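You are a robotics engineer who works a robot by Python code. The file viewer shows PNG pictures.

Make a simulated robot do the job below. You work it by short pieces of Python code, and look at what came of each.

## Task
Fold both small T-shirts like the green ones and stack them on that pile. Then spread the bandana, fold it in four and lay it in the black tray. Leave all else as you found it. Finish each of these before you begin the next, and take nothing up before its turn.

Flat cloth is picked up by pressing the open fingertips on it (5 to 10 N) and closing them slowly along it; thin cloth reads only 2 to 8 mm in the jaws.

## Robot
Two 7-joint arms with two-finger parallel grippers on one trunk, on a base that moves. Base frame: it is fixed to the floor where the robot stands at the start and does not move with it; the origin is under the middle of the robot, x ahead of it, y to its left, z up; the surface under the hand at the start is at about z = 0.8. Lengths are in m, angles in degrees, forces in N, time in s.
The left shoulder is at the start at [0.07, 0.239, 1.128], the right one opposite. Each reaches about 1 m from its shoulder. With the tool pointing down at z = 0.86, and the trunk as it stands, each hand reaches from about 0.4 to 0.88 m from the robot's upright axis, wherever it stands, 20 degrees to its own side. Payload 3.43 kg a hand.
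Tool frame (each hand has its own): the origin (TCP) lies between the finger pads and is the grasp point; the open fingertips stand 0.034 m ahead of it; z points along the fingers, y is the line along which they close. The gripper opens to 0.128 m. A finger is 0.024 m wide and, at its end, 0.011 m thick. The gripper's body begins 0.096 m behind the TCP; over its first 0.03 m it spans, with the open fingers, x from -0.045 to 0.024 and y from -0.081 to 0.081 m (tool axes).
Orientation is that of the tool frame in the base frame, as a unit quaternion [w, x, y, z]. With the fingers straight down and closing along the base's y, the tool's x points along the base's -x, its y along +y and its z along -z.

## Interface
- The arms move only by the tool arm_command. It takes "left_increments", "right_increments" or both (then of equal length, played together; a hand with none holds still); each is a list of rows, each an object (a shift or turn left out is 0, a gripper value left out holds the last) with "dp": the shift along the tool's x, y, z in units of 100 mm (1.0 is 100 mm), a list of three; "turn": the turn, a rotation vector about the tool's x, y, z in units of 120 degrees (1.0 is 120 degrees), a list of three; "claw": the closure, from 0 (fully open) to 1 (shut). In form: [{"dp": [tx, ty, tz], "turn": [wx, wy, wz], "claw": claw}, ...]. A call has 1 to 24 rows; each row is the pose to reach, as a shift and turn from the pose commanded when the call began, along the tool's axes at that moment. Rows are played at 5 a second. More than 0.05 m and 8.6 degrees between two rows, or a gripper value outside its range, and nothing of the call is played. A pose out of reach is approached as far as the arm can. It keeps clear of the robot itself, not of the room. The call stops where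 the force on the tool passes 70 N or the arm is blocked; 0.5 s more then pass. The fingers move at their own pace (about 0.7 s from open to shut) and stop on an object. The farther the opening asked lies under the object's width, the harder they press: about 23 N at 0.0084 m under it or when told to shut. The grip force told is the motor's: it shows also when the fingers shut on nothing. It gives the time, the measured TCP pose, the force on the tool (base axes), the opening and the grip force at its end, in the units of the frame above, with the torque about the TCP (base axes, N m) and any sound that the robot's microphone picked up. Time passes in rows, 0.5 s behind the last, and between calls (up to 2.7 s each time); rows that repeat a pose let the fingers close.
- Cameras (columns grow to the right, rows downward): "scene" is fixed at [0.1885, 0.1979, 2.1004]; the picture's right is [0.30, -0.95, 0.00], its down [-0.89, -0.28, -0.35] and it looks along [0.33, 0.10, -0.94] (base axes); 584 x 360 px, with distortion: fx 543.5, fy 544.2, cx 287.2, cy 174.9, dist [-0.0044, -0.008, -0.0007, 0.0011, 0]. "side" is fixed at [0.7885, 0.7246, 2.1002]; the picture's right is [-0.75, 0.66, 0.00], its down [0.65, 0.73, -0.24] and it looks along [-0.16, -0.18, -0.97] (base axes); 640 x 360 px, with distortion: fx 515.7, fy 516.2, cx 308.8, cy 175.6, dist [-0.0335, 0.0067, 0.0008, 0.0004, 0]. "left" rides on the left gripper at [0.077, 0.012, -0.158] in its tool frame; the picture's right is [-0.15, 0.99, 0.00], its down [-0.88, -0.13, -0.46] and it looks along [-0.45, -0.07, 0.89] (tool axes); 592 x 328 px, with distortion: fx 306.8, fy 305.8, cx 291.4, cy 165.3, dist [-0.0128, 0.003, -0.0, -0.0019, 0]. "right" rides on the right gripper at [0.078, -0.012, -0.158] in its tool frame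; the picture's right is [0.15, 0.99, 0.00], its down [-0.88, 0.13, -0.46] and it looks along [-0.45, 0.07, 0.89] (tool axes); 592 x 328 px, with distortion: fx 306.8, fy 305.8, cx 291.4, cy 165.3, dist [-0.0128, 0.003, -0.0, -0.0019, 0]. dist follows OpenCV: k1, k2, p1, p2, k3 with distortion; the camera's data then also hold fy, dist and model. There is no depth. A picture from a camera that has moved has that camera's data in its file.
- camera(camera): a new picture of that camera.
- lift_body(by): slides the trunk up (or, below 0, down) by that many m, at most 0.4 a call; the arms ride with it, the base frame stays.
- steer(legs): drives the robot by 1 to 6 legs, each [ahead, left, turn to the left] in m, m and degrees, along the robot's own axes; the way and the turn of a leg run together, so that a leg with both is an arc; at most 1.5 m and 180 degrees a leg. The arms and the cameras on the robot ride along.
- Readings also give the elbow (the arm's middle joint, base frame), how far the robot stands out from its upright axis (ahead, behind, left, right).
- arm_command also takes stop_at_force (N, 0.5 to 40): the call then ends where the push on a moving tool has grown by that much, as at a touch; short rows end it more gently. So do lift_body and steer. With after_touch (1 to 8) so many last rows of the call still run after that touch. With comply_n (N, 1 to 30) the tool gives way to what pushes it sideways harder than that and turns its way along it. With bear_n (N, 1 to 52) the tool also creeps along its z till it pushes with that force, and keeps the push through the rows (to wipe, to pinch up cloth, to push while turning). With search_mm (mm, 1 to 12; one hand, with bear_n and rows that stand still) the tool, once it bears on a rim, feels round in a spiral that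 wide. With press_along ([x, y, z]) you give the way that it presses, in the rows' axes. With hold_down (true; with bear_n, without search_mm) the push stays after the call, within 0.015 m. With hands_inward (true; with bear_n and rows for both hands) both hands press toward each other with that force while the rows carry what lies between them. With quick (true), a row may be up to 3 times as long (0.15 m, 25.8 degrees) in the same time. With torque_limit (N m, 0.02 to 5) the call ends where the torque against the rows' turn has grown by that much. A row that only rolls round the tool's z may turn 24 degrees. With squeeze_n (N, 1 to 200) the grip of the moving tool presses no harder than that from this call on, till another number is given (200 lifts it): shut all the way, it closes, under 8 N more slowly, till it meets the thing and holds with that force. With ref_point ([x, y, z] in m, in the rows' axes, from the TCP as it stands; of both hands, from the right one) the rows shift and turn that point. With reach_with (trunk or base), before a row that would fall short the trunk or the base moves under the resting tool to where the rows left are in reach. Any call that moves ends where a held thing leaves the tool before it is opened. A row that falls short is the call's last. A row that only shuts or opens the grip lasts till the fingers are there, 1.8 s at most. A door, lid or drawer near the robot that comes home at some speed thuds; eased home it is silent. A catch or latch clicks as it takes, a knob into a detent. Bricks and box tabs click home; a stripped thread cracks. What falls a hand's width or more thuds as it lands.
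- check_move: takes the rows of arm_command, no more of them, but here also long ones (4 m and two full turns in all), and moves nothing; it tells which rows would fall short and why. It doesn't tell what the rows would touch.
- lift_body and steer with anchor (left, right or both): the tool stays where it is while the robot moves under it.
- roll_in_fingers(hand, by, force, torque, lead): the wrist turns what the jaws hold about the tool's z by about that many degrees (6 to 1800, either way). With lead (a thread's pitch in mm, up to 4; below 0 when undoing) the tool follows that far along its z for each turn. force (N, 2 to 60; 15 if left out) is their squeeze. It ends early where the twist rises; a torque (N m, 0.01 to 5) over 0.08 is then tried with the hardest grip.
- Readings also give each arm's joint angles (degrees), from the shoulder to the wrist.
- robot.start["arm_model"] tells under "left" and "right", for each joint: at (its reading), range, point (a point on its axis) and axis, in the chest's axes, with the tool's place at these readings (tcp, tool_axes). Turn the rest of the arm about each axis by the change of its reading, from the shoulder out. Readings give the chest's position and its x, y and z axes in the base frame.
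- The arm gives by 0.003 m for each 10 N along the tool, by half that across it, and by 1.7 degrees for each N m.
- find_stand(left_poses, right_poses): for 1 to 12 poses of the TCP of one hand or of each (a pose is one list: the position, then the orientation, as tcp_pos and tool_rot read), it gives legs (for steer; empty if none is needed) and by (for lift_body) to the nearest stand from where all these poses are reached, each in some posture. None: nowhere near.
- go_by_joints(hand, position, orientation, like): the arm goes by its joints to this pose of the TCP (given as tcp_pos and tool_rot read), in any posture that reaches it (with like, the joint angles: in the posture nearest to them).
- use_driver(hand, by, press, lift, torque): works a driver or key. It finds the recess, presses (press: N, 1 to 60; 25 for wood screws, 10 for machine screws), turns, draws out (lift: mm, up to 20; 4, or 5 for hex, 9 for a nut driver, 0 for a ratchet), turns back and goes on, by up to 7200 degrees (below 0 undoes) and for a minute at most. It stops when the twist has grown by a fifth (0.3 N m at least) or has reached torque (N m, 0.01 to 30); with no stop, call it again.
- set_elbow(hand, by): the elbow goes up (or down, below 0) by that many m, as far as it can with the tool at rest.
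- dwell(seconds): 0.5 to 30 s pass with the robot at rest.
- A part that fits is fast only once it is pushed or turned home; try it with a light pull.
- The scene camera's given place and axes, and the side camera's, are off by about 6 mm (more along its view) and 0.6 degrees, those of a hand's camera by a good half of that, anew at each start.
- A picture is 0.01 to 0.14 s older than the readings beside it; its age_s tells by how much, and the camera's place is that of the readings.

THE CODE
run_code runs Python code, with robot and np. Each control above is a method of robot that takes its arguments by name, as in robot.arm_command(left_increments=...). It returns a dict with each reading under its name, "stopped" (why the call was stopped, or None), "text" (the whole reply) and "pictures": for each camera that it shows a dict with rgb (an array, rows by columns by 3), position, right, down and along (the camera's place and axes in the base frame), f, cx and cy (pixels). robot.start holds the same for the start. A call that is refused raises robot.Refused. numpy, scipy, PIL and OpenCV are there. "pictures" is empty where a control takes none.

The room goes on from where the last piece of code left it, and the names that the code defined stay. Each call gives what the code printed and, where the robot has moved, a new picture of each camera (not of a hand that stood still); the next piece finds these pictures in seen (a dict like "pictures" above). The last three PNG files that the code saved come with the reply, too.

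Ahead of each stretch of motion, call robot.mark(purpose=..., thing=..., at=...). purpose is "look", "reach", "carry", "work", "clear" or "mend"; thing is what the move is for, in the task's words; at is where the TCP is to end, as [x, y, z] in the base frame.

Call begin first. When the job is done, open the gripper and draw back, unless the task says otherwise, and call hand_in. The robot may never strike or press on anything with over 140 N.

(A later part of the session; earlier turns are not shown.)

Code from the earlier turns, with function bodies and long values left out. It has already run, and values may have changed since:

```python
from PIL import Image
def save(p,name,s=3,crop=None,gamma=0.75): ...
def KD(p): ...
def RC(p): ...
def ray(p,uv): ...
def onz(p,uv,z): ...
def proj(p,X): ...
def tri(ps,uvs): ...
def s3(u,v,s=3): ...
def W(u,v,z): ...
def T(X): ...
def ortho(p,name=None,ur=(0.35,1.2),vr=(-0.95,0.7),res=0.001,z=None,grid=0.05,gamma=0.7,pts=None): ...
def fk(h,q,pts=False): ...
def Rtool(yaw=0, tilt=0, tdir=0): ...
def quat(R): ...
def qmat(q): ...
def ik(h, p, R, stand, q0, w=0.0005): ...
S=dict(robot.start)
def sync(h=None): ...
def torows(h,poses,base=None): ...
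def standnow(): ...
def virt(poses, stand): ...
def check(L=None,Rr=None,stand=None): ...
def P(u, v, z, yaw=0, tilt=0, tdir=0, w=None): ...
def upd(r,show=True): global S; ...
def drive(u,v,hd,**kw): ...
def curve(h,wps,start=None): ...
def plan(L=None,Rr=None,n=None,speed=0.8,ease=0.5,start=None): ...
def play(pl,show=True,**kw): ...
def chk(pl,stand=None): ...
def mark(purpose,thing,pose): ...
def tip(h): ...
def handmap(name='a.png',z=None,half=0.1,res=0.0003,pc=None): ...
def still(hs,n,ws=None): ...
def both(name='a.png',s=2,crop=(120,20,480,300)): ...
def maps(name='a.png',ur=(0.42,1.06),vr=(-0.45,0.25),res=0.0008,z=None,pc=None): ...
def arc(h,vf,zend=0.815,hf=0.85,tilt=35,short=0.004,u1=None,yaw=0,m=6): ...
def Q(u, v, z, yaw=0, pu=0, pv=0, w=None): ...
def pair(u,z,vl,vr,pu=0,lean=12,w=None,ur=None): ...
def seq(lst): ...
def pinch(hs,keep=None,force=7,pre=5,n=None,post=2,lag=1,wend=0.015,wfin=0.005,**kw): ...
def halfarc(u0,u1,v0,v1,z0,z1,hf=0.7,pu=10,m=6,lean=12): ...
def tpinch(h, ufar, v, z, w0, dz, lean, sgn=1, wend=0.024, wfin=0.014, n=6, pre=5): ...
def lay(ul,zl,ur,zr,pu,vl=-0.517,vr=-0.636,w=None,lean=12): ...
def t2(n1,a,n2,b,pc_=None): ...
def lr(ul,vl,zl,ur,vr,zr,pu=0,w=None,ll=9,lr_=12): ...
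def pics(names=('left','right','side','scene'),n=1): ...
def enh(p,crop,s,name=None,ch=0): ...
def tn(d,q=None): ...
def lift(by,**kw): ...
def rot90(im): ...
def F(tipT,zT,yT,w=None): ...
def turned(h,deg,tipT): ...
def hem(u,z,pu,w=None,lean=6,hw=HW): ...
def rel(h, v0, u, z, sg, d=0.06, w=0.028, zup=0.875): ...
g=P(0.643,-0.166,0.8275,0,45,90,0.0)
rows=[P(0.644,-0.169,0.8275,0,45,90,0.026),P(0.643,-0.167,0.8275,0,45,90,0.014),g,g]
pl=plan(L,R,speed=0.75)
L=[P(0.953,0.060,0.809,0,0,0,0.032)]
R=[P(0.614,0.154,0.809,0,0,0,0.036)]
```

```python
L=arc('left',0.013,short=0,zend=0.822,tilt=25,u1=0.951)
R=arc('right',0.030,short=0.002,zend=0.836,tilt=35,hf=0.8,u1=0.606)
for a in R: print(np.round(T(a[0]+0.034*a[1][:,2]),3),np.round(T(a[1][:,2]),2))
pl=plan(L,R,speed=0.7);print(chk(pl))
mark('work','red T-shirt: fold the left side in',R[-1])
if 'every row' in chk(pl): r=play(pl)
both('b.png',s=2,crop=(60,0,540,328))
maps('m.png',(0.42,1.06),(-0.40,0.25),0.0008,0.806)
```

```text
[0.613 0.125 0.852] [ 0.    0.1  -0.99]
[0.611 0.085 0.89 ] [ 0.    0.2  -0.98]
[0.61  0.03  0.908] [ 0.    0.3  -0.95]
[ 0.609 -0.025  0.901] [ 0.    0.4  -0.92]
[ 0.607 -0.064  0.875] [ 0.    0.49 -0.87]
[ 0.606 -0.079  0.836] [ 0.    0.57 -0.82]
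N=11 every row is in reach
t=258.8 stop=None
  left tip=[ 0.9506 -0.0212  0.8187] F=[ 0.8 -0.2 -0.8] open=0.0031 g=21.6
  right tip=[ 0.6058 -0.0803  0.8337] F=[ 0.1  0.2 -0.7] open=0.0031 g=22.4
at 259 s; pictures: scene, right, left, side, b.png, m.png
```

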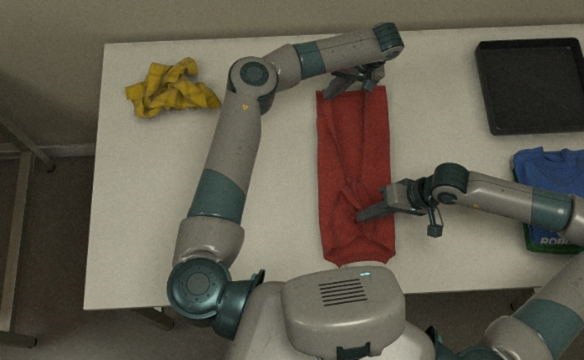

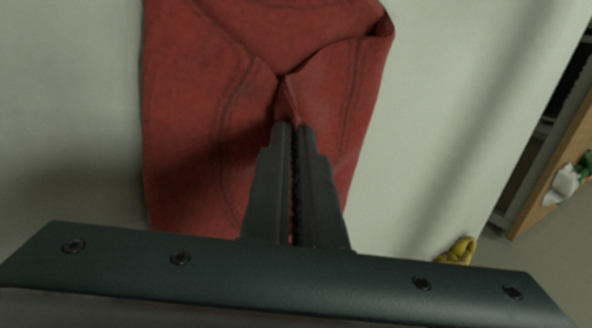

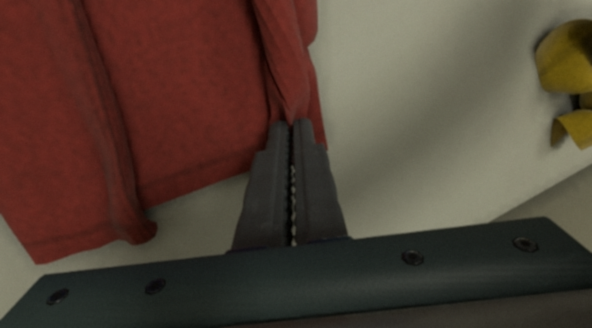

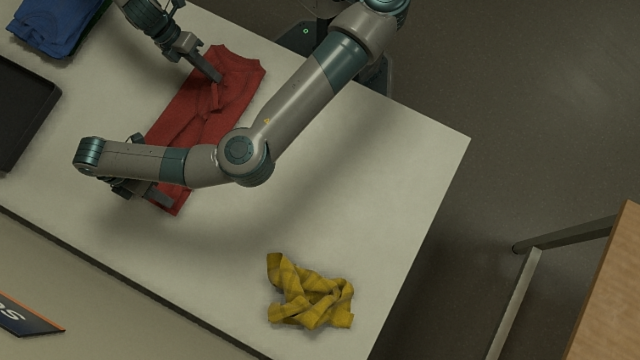

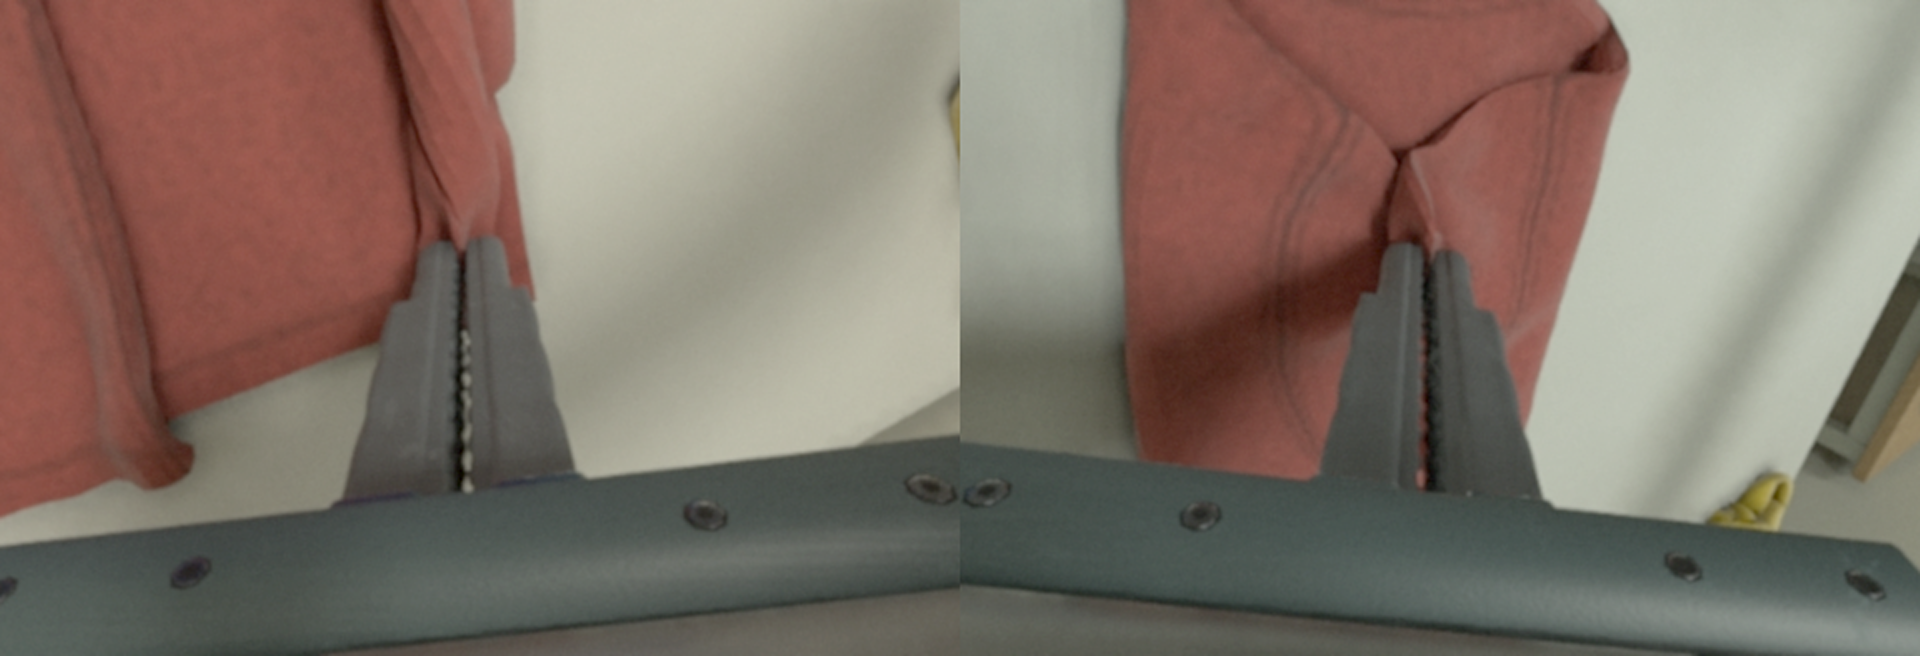

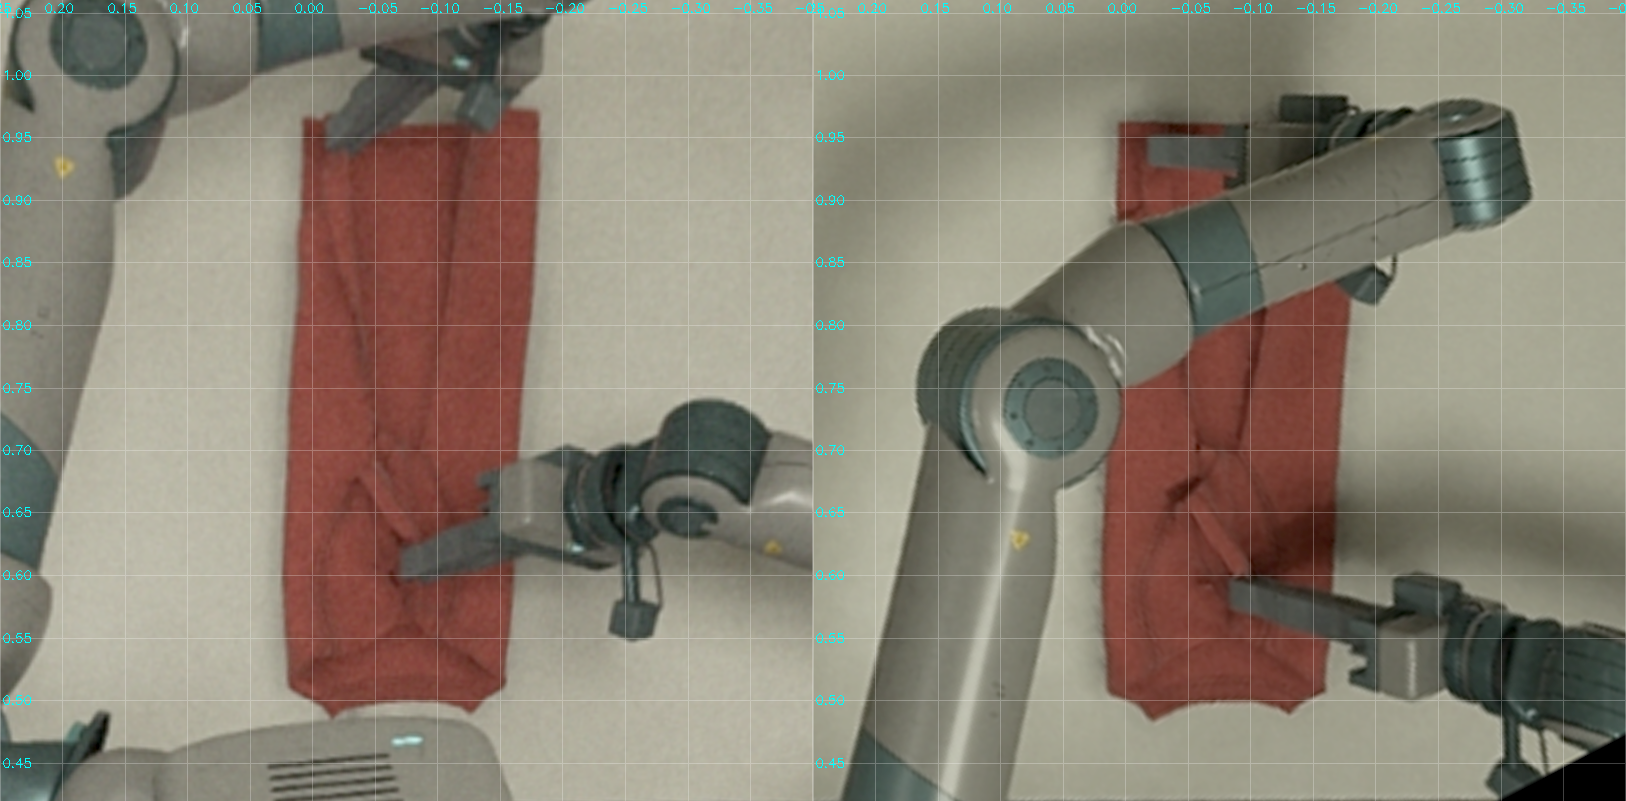

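```python
sync()
L=rel('left',-0.021,0.951,0.824,-1,d=0.05,zup=0.89)
R=rel('right',-0.080,0.606,0.831,-1,d=0.06,zup=0.89)
pl=plan(L,R,speed=0.7);print(chk(pl))
mark('clear','red T-shirt: let go of the left flap',R[-1])
if 'every row' in chk(pl): r=play(pl)
both('b.png',s=2,crop=(60,0,540,328))
maps('m.png',(0.42,1.06),(-0.40,0.25),0.0008,0.806)
```

```text
N=13 every row is in reach
t=262.0 stop=None
  left tip=[ 0.9513 -0.0947  0.8903] F=[ 0.9 -0.5 -0.8] open=0.0266 g=0.1
  right tip=[ 0.6056 -0.1639  0.8902] F=[ 0.3  0.1 -0.2] open=0.0280 g=0.2
at 262 s; pictures: scene, right, left, side, b.png, m.png
```

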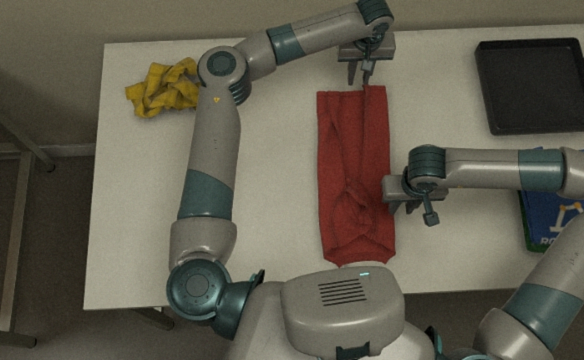

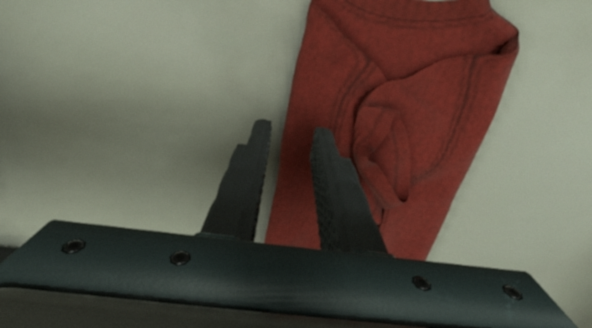

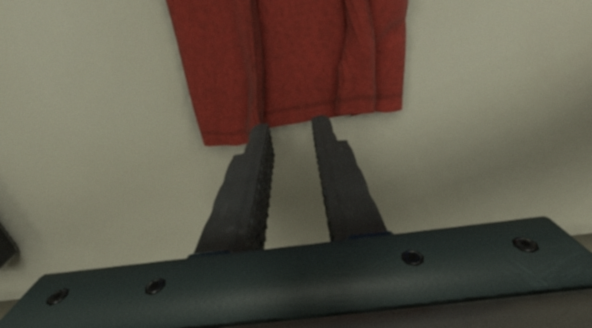

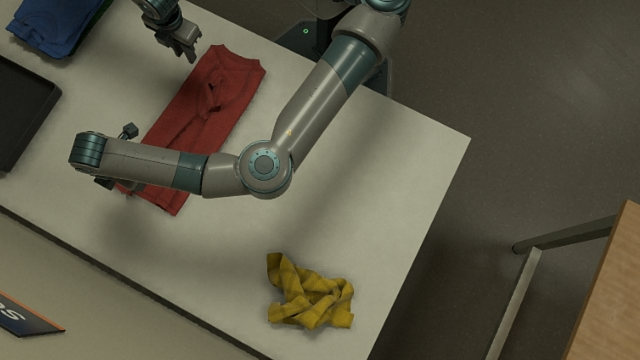

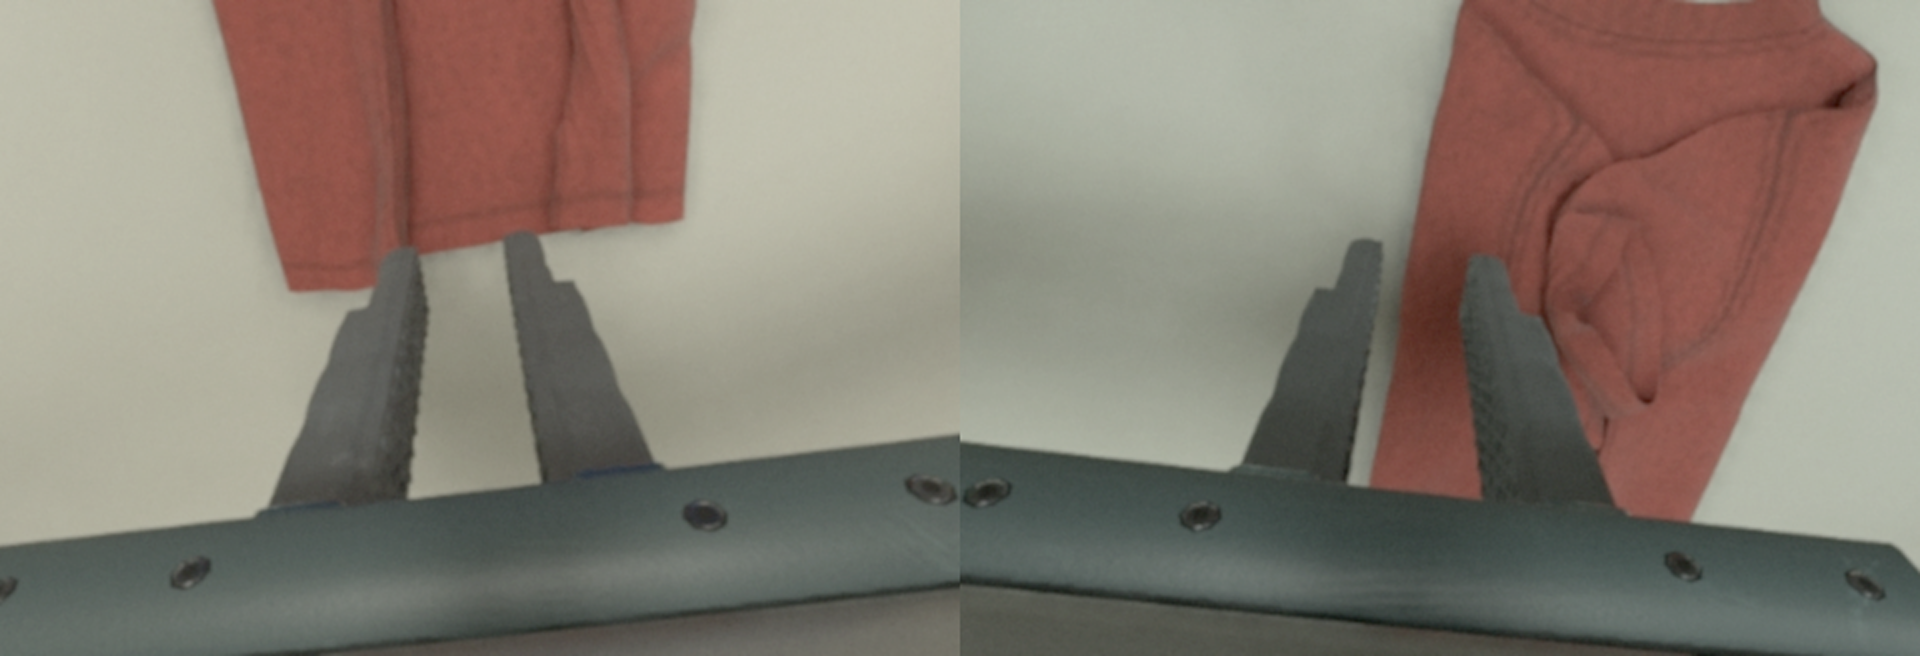

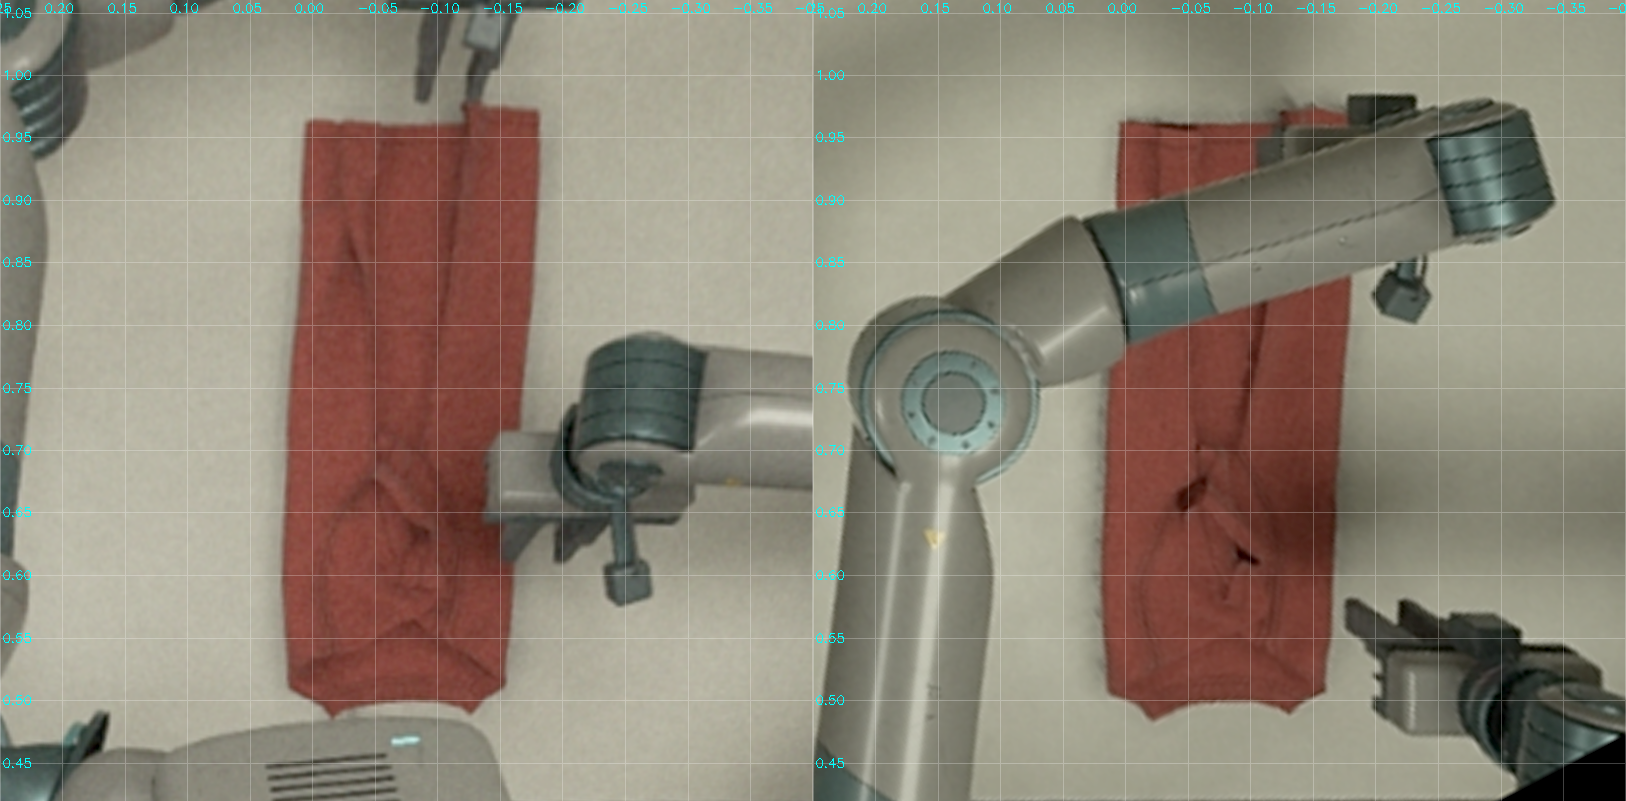

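```python
pc=pics(('scene','side','right'),8)
enh(pc['right'],(310,30,490,240),5,'a.png')
enh(pc['side'],(180,55,255,135),12,'b.png')
enh(pc['scene'],(320,170,395,250),12,'c.png')
```

```text
at 262 s; pictures: a.png, b.png, c.png
```

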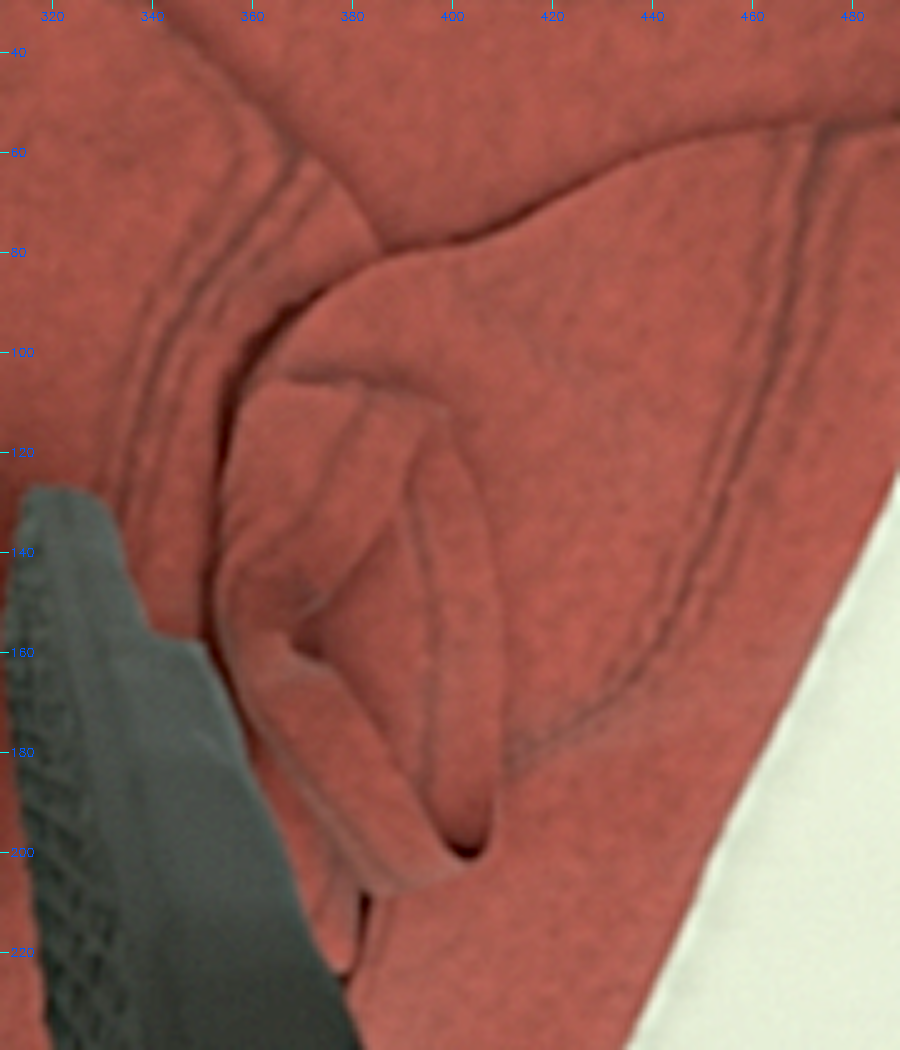

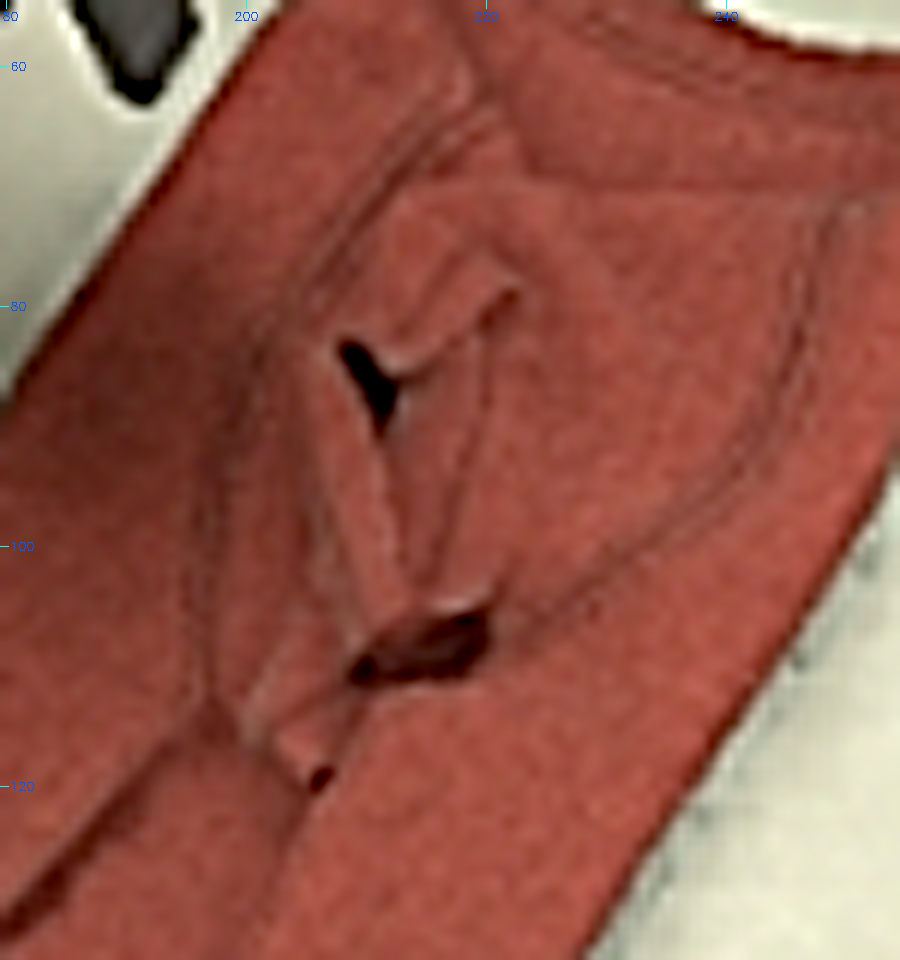

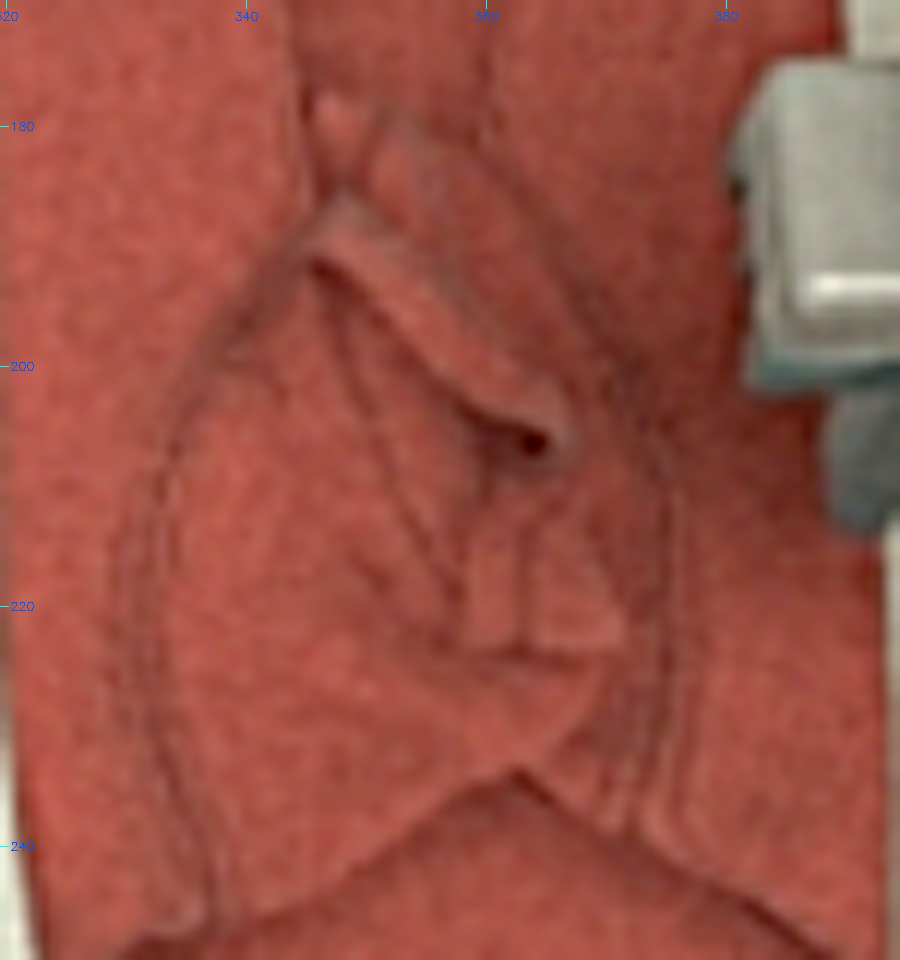

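```python
print(tn({'right':(399,111),'side':(222.5,78.5)}),tn({'side':(222.5,78.5),'scene':(358,223.5)}))
print(tn({'right':(404,200),'side':(217,105.5)}),tn({'side':(217,105.5),'scene':(346,191)}))
print(tn({'right':(368,158),'side':(208.5,83.5)}),tn({'side':(208.5,83.5),'scene':(364,206)}))
print('ref',tn({'right':(386,79),'side':(223.5,69.5)}),tn({'side':(223.5,69.5),'scene':(362.5,233.5)}))
print('ref',tn({'right':(474,55),'side':(249,71.5)}),tn({'side':(249,71.5),'scene':(337,246.5)}))
```

```text
(array([ 0.5896, -0.0712,  0.8305]), [[2.4, -1.9], [-0.9, 0.4]]) (array([ 0.5862, -0.0697,  0.8271]), [[0.5, 0.1], [0.5, -0.2]])
(array([ 0.6673, -0.0432,  0.842 ]), [[4.9, -3.0], [-2.0, 0.5]]) (array([ 0.6641, -0.0425,  0.8408]), [[-1.0, -0.2], [-1.0, 0.5]])
(array([ 0.6265, -0.091 ,  0.8502]), [[4.7, -3.1], [-1.8, 0.4]]) (array([ 0.6228, -0.0855,  0.8504]), [[0.8, 0.2], [0.8, -0.4]])
ref (array([ 0.5649, -0.086 ,  0.8228]), [[4.2, -3.8], [-1.5, 0.7]]) (array([ 0.5617, -0.0796,  0.8263]), [[1.0, 0.2], [1.0, -0.5]])
ref (array([ 0.5368, -0.0212,  0.8219]), [[3.2, -3.2], [-0.9, 0.7]]) (array([ 0.5337, -0.0163,  0.8242]), [[1.1, 0.2], [1.2, -0.6]])
at 262 s; pictures: none, as the robot has not moved
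```

```python
a=pair(0.935,0.84,-0.025,-0.151,0,12,0.044)
mark('reach','red T-shirt: hem',a[1])
drive(0.145,-0.082,0)
print(standnow(),tip('left'),tip('right'))
m=pair(0.90,0.88,-0.005,-0.165,0,12,0.044)
L=[m[0],a[0]];R=[m[1],a[1]]
pl=plan(L,R,speed=0.85);print(chk(pl))
```

```text
t=264.2 stop=None
  left tip=[0.8709 0.0316 0.8901] F=[ 1.2 -0.2  0.1] open=0.0266 g=0.0
  right tip=[ 0.5734 -0.1571  0.8903] F=[ 0.7  0.8 -0.3] open=0.0280 g=0.0
stand [ 0.149 -0.084  0.4    1.156]
(np.float64(0.14896249953114618), np.float64(-0.08442407081770743), np.float64(0.3999999999999986), 1.1558) [0.8709 0.0316 0.8901] [ 0.5734 -0.1571  0.8903]
N=19 every row is in reach
at 264 s; pictures: scene, right, left, side
```

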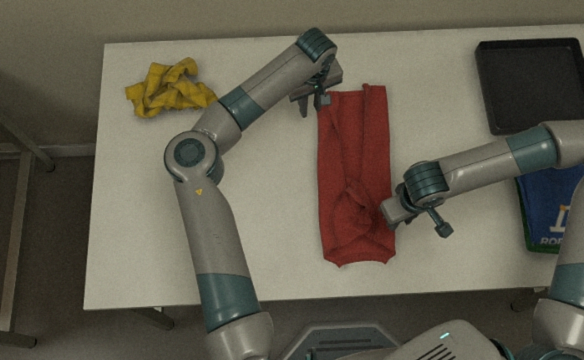

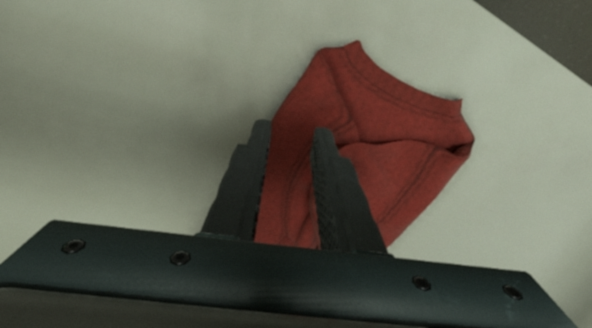

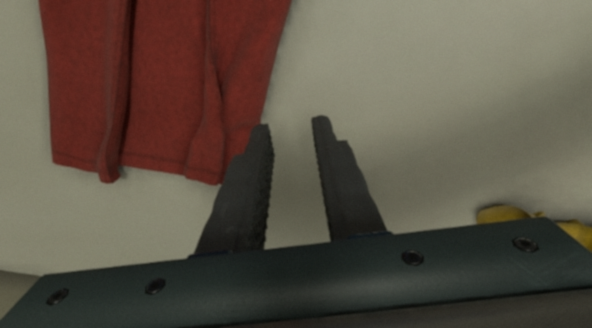

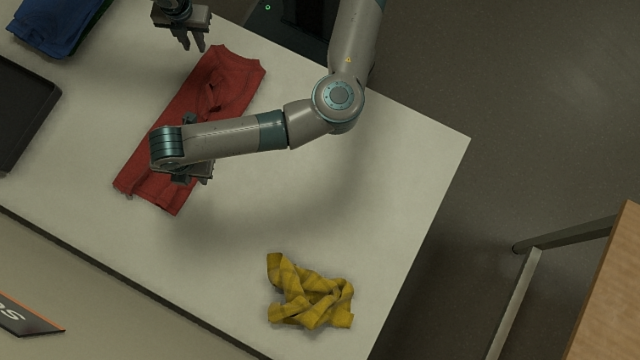

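```python
pc=pics(('right','left'),4)
Image.fromarray(np.hstack([ortho(pc['left'],ur=(0.80,1.02),vr=(-0.22,0.06),res=0.00035,z=0.808),ortho(pc['right'],ur=(0.46,0.68),vr=(-0.22,0.06),res=0.00035,z=0.808)])).save('a.png')
r=play(pl)
handmap('c.png',0.809,0.11,0.0003)
```

```text
t=269.3 stop=None
  left tip=[ 0.9355 -0.025   0.8401] F=[ 1.3 -0.2 -0.2] open=0.0437 g=0.1
  right tip=[ 0.9351 -0.1513  0.8403] F=[-0.3  0.4  0.2] open=0.0428 g=0.0
at 269 s; pictures: scene, right, left, side, a.png, c.png
```

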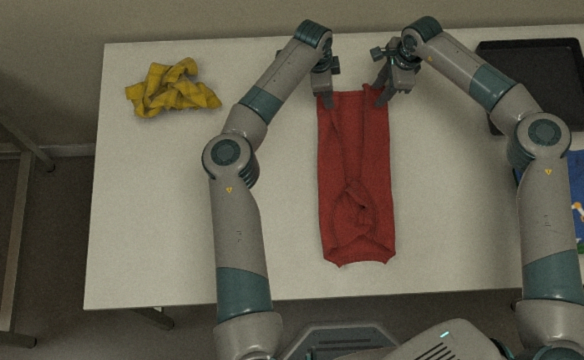

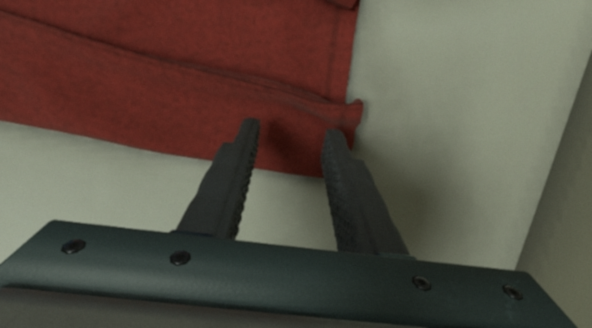

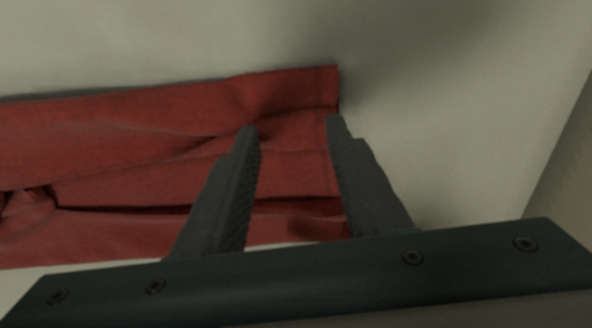

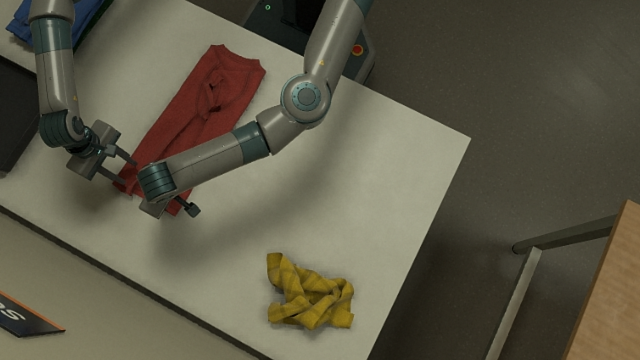

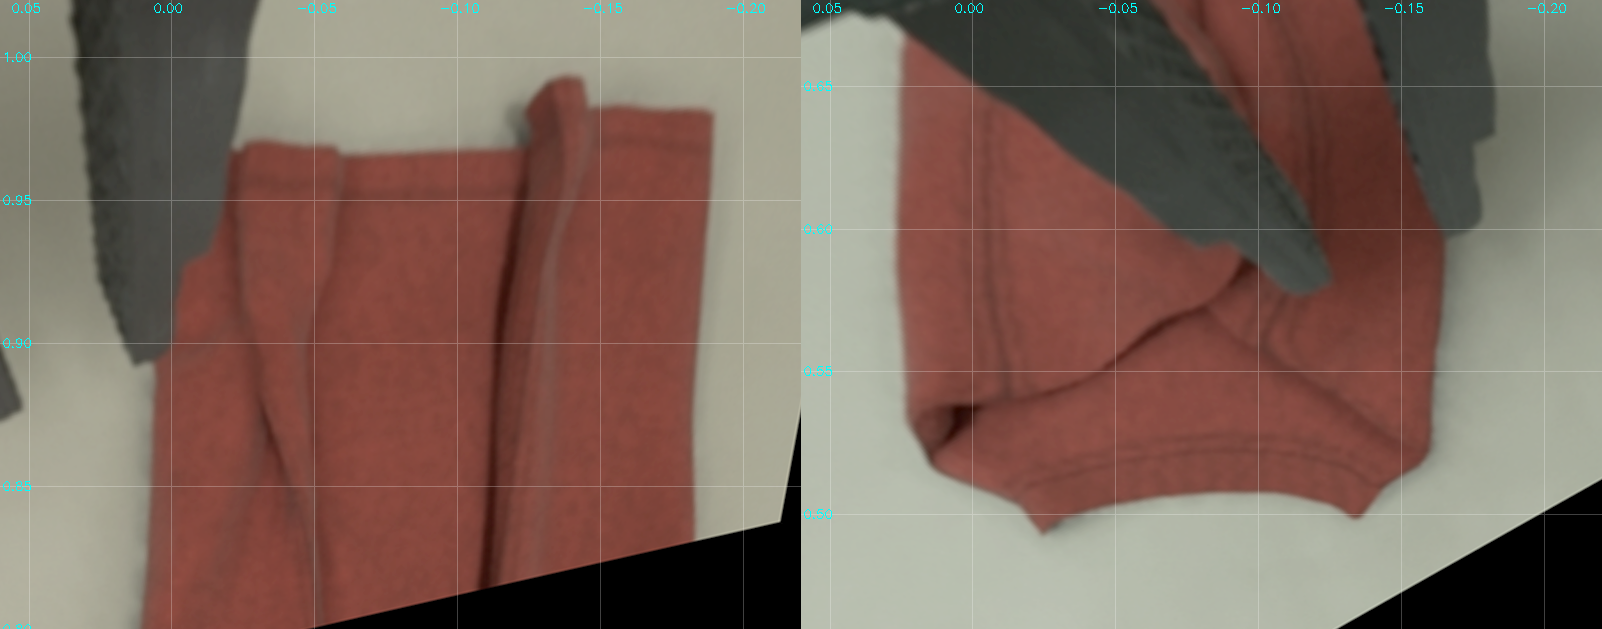

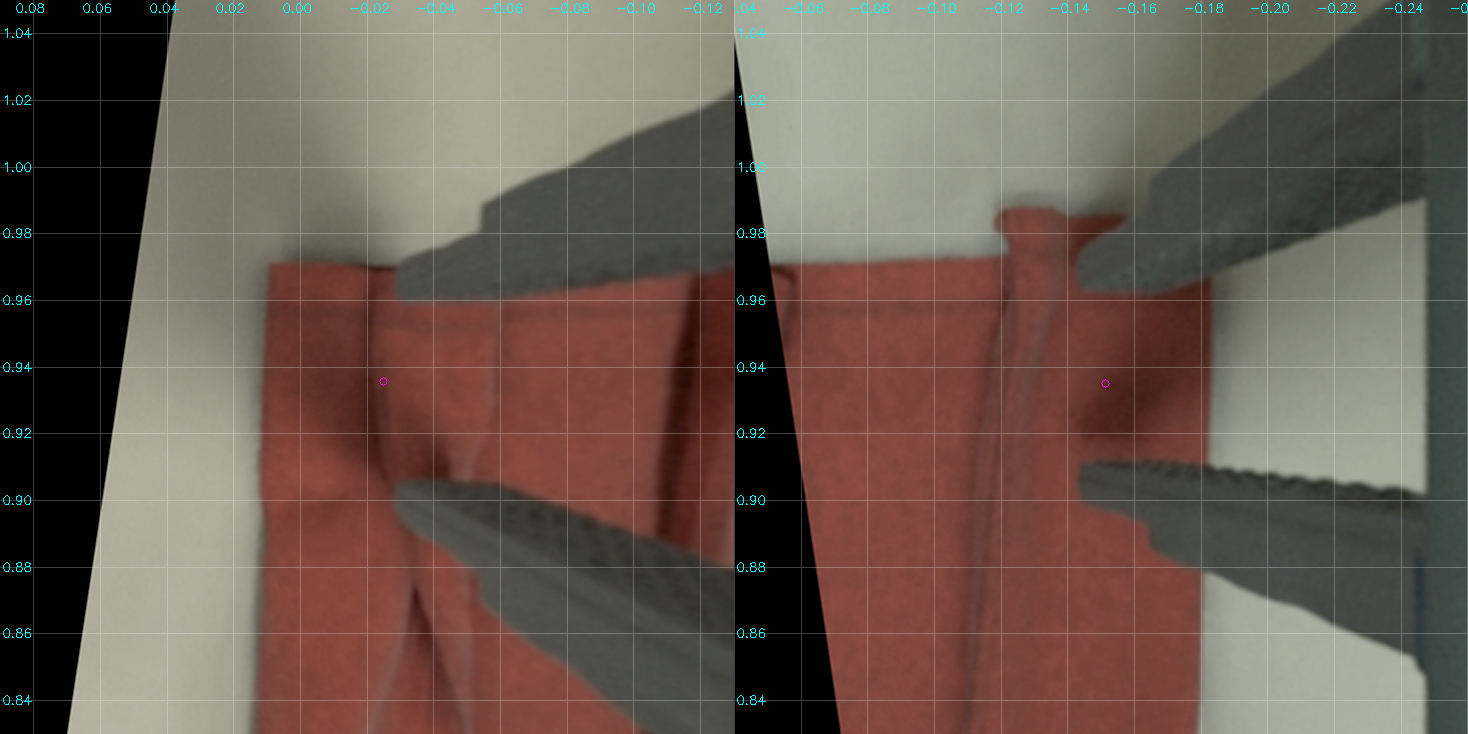

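```python
a=pair(0.937,0.815,-0.019,-0.153,0,12,0.044,ur=0.938)
mark('reach','red T-shirt: hem',a[1])
r=play(plan([a[0]],[a[1]],n=2),show=False)
r=pinch(['left','right'],keep={'left':(-1,0),'right':(-1,0)},force=8,pre=5,wend=0.018,wfin=0.008)
both('b.png',s=2,crop=(60,0,540,328))
```

```text
t=277.7 stop=None
  left tip=[ 0.9207 -0.0227  0.806 ] F=[3.1 0.3 7.9] open=0.0056 g=16.1
  right tip=[ 0.9215 -0.15    0.806 ] F=[2.2 0.8 8.4] open=0.0081 g=4.5
at 278 s; pictures: scene, right, left, side, b.png
```

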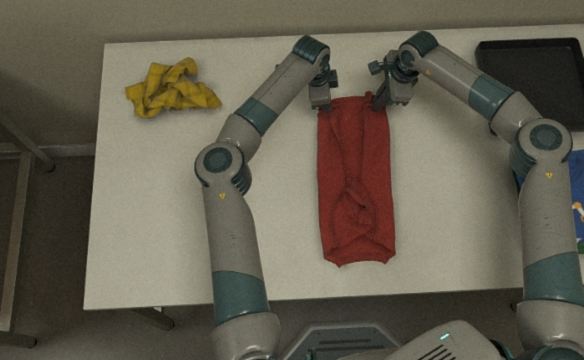

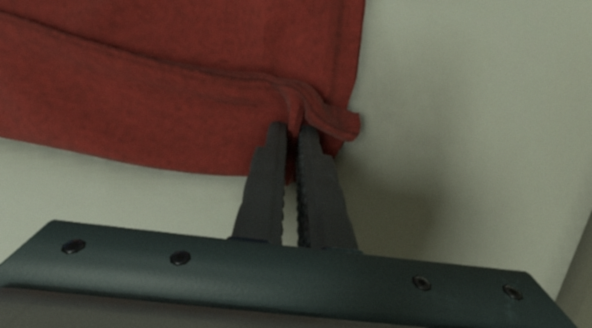

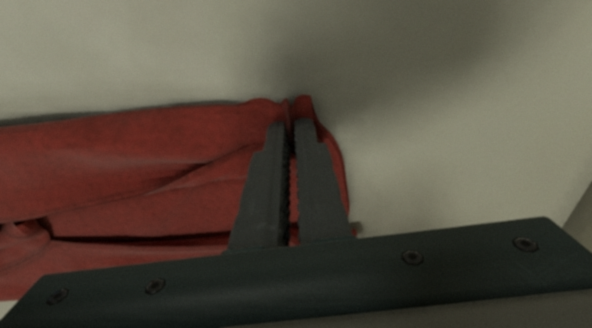

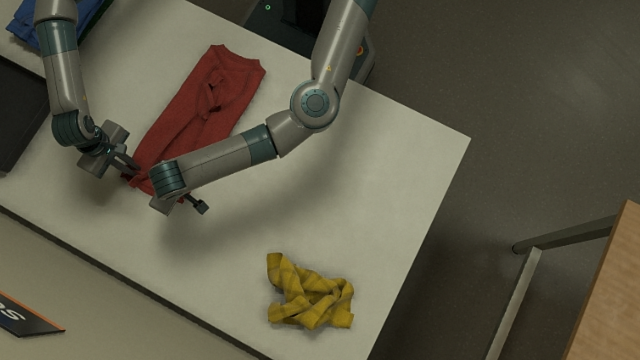

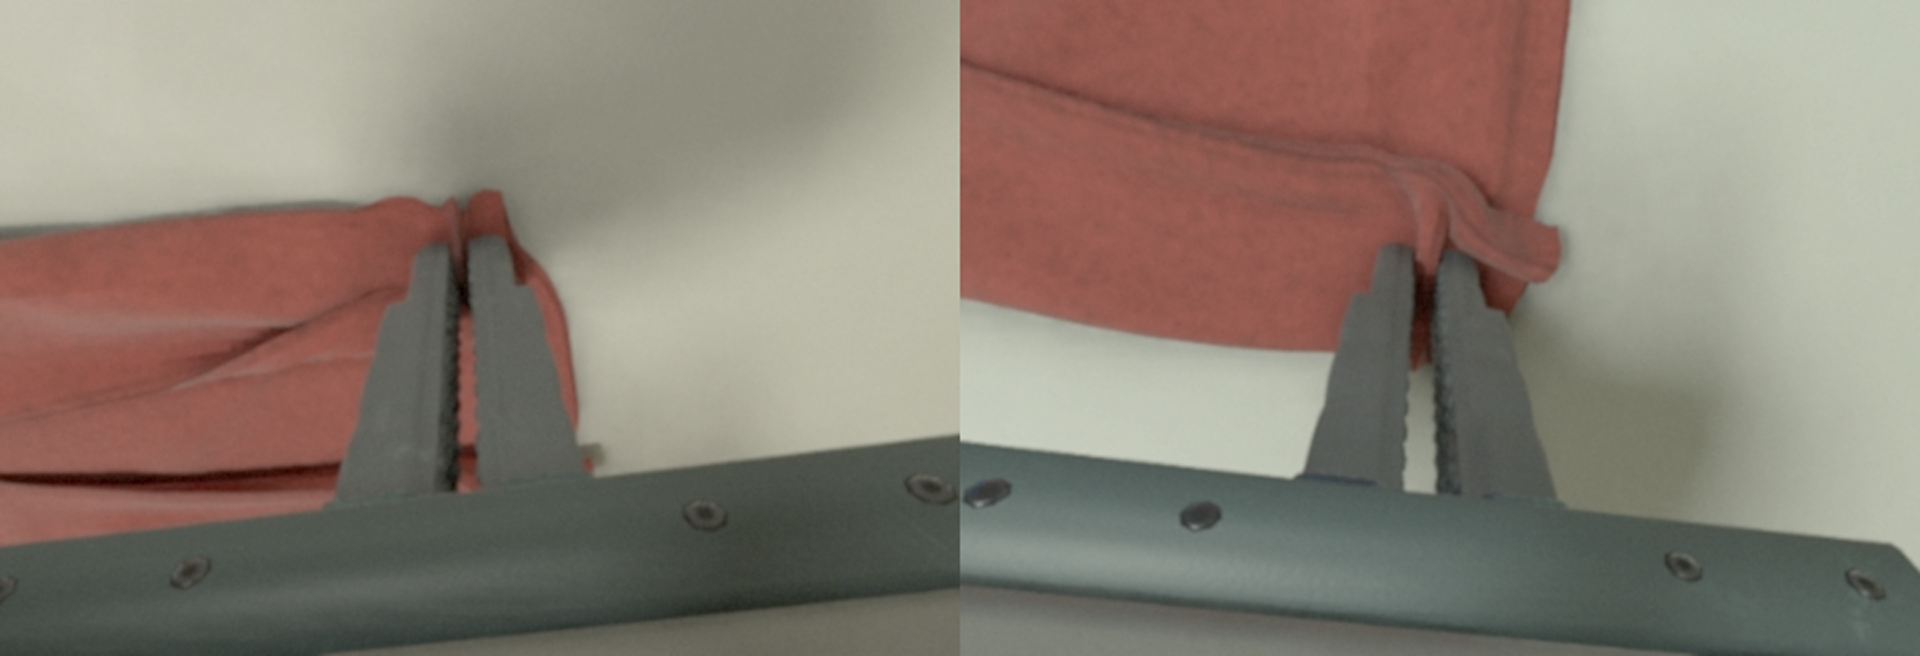

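```python
hs=halfarc(0.921,0.603,(-0.0227,-0.150),(-0.006,-0.1335),0.806,0.840,hf=0.7,pu=10)
L,R=seq(hs)
pl=plan(L,R,speed=0.75);print(chk(pl))
mark('work','red T-shirt: fold in half',R[-1])
if 'every row' in chk(pl): r=play(pl)
both('b.png',s=2,crop=(60,0,540,328))
maps('m.png',(0.42,0.90),(-0.33,0.19),0.0006,0.82)
```

```text
N=13 every row is in reach
t=281.3 stop=None
  left tip=[ 0.6014 -0.0055  0.8388] F=[ 1.7 -0.6  0. ] open=0.0053 g=15.1
  right tip=[ 0.6021 -0.1344  0.8368] F=[0.5 1.1 0.6] open=0.0036 g=21.4
at 284 s; pictures: scene, right, left, side, b.png, m.png
```

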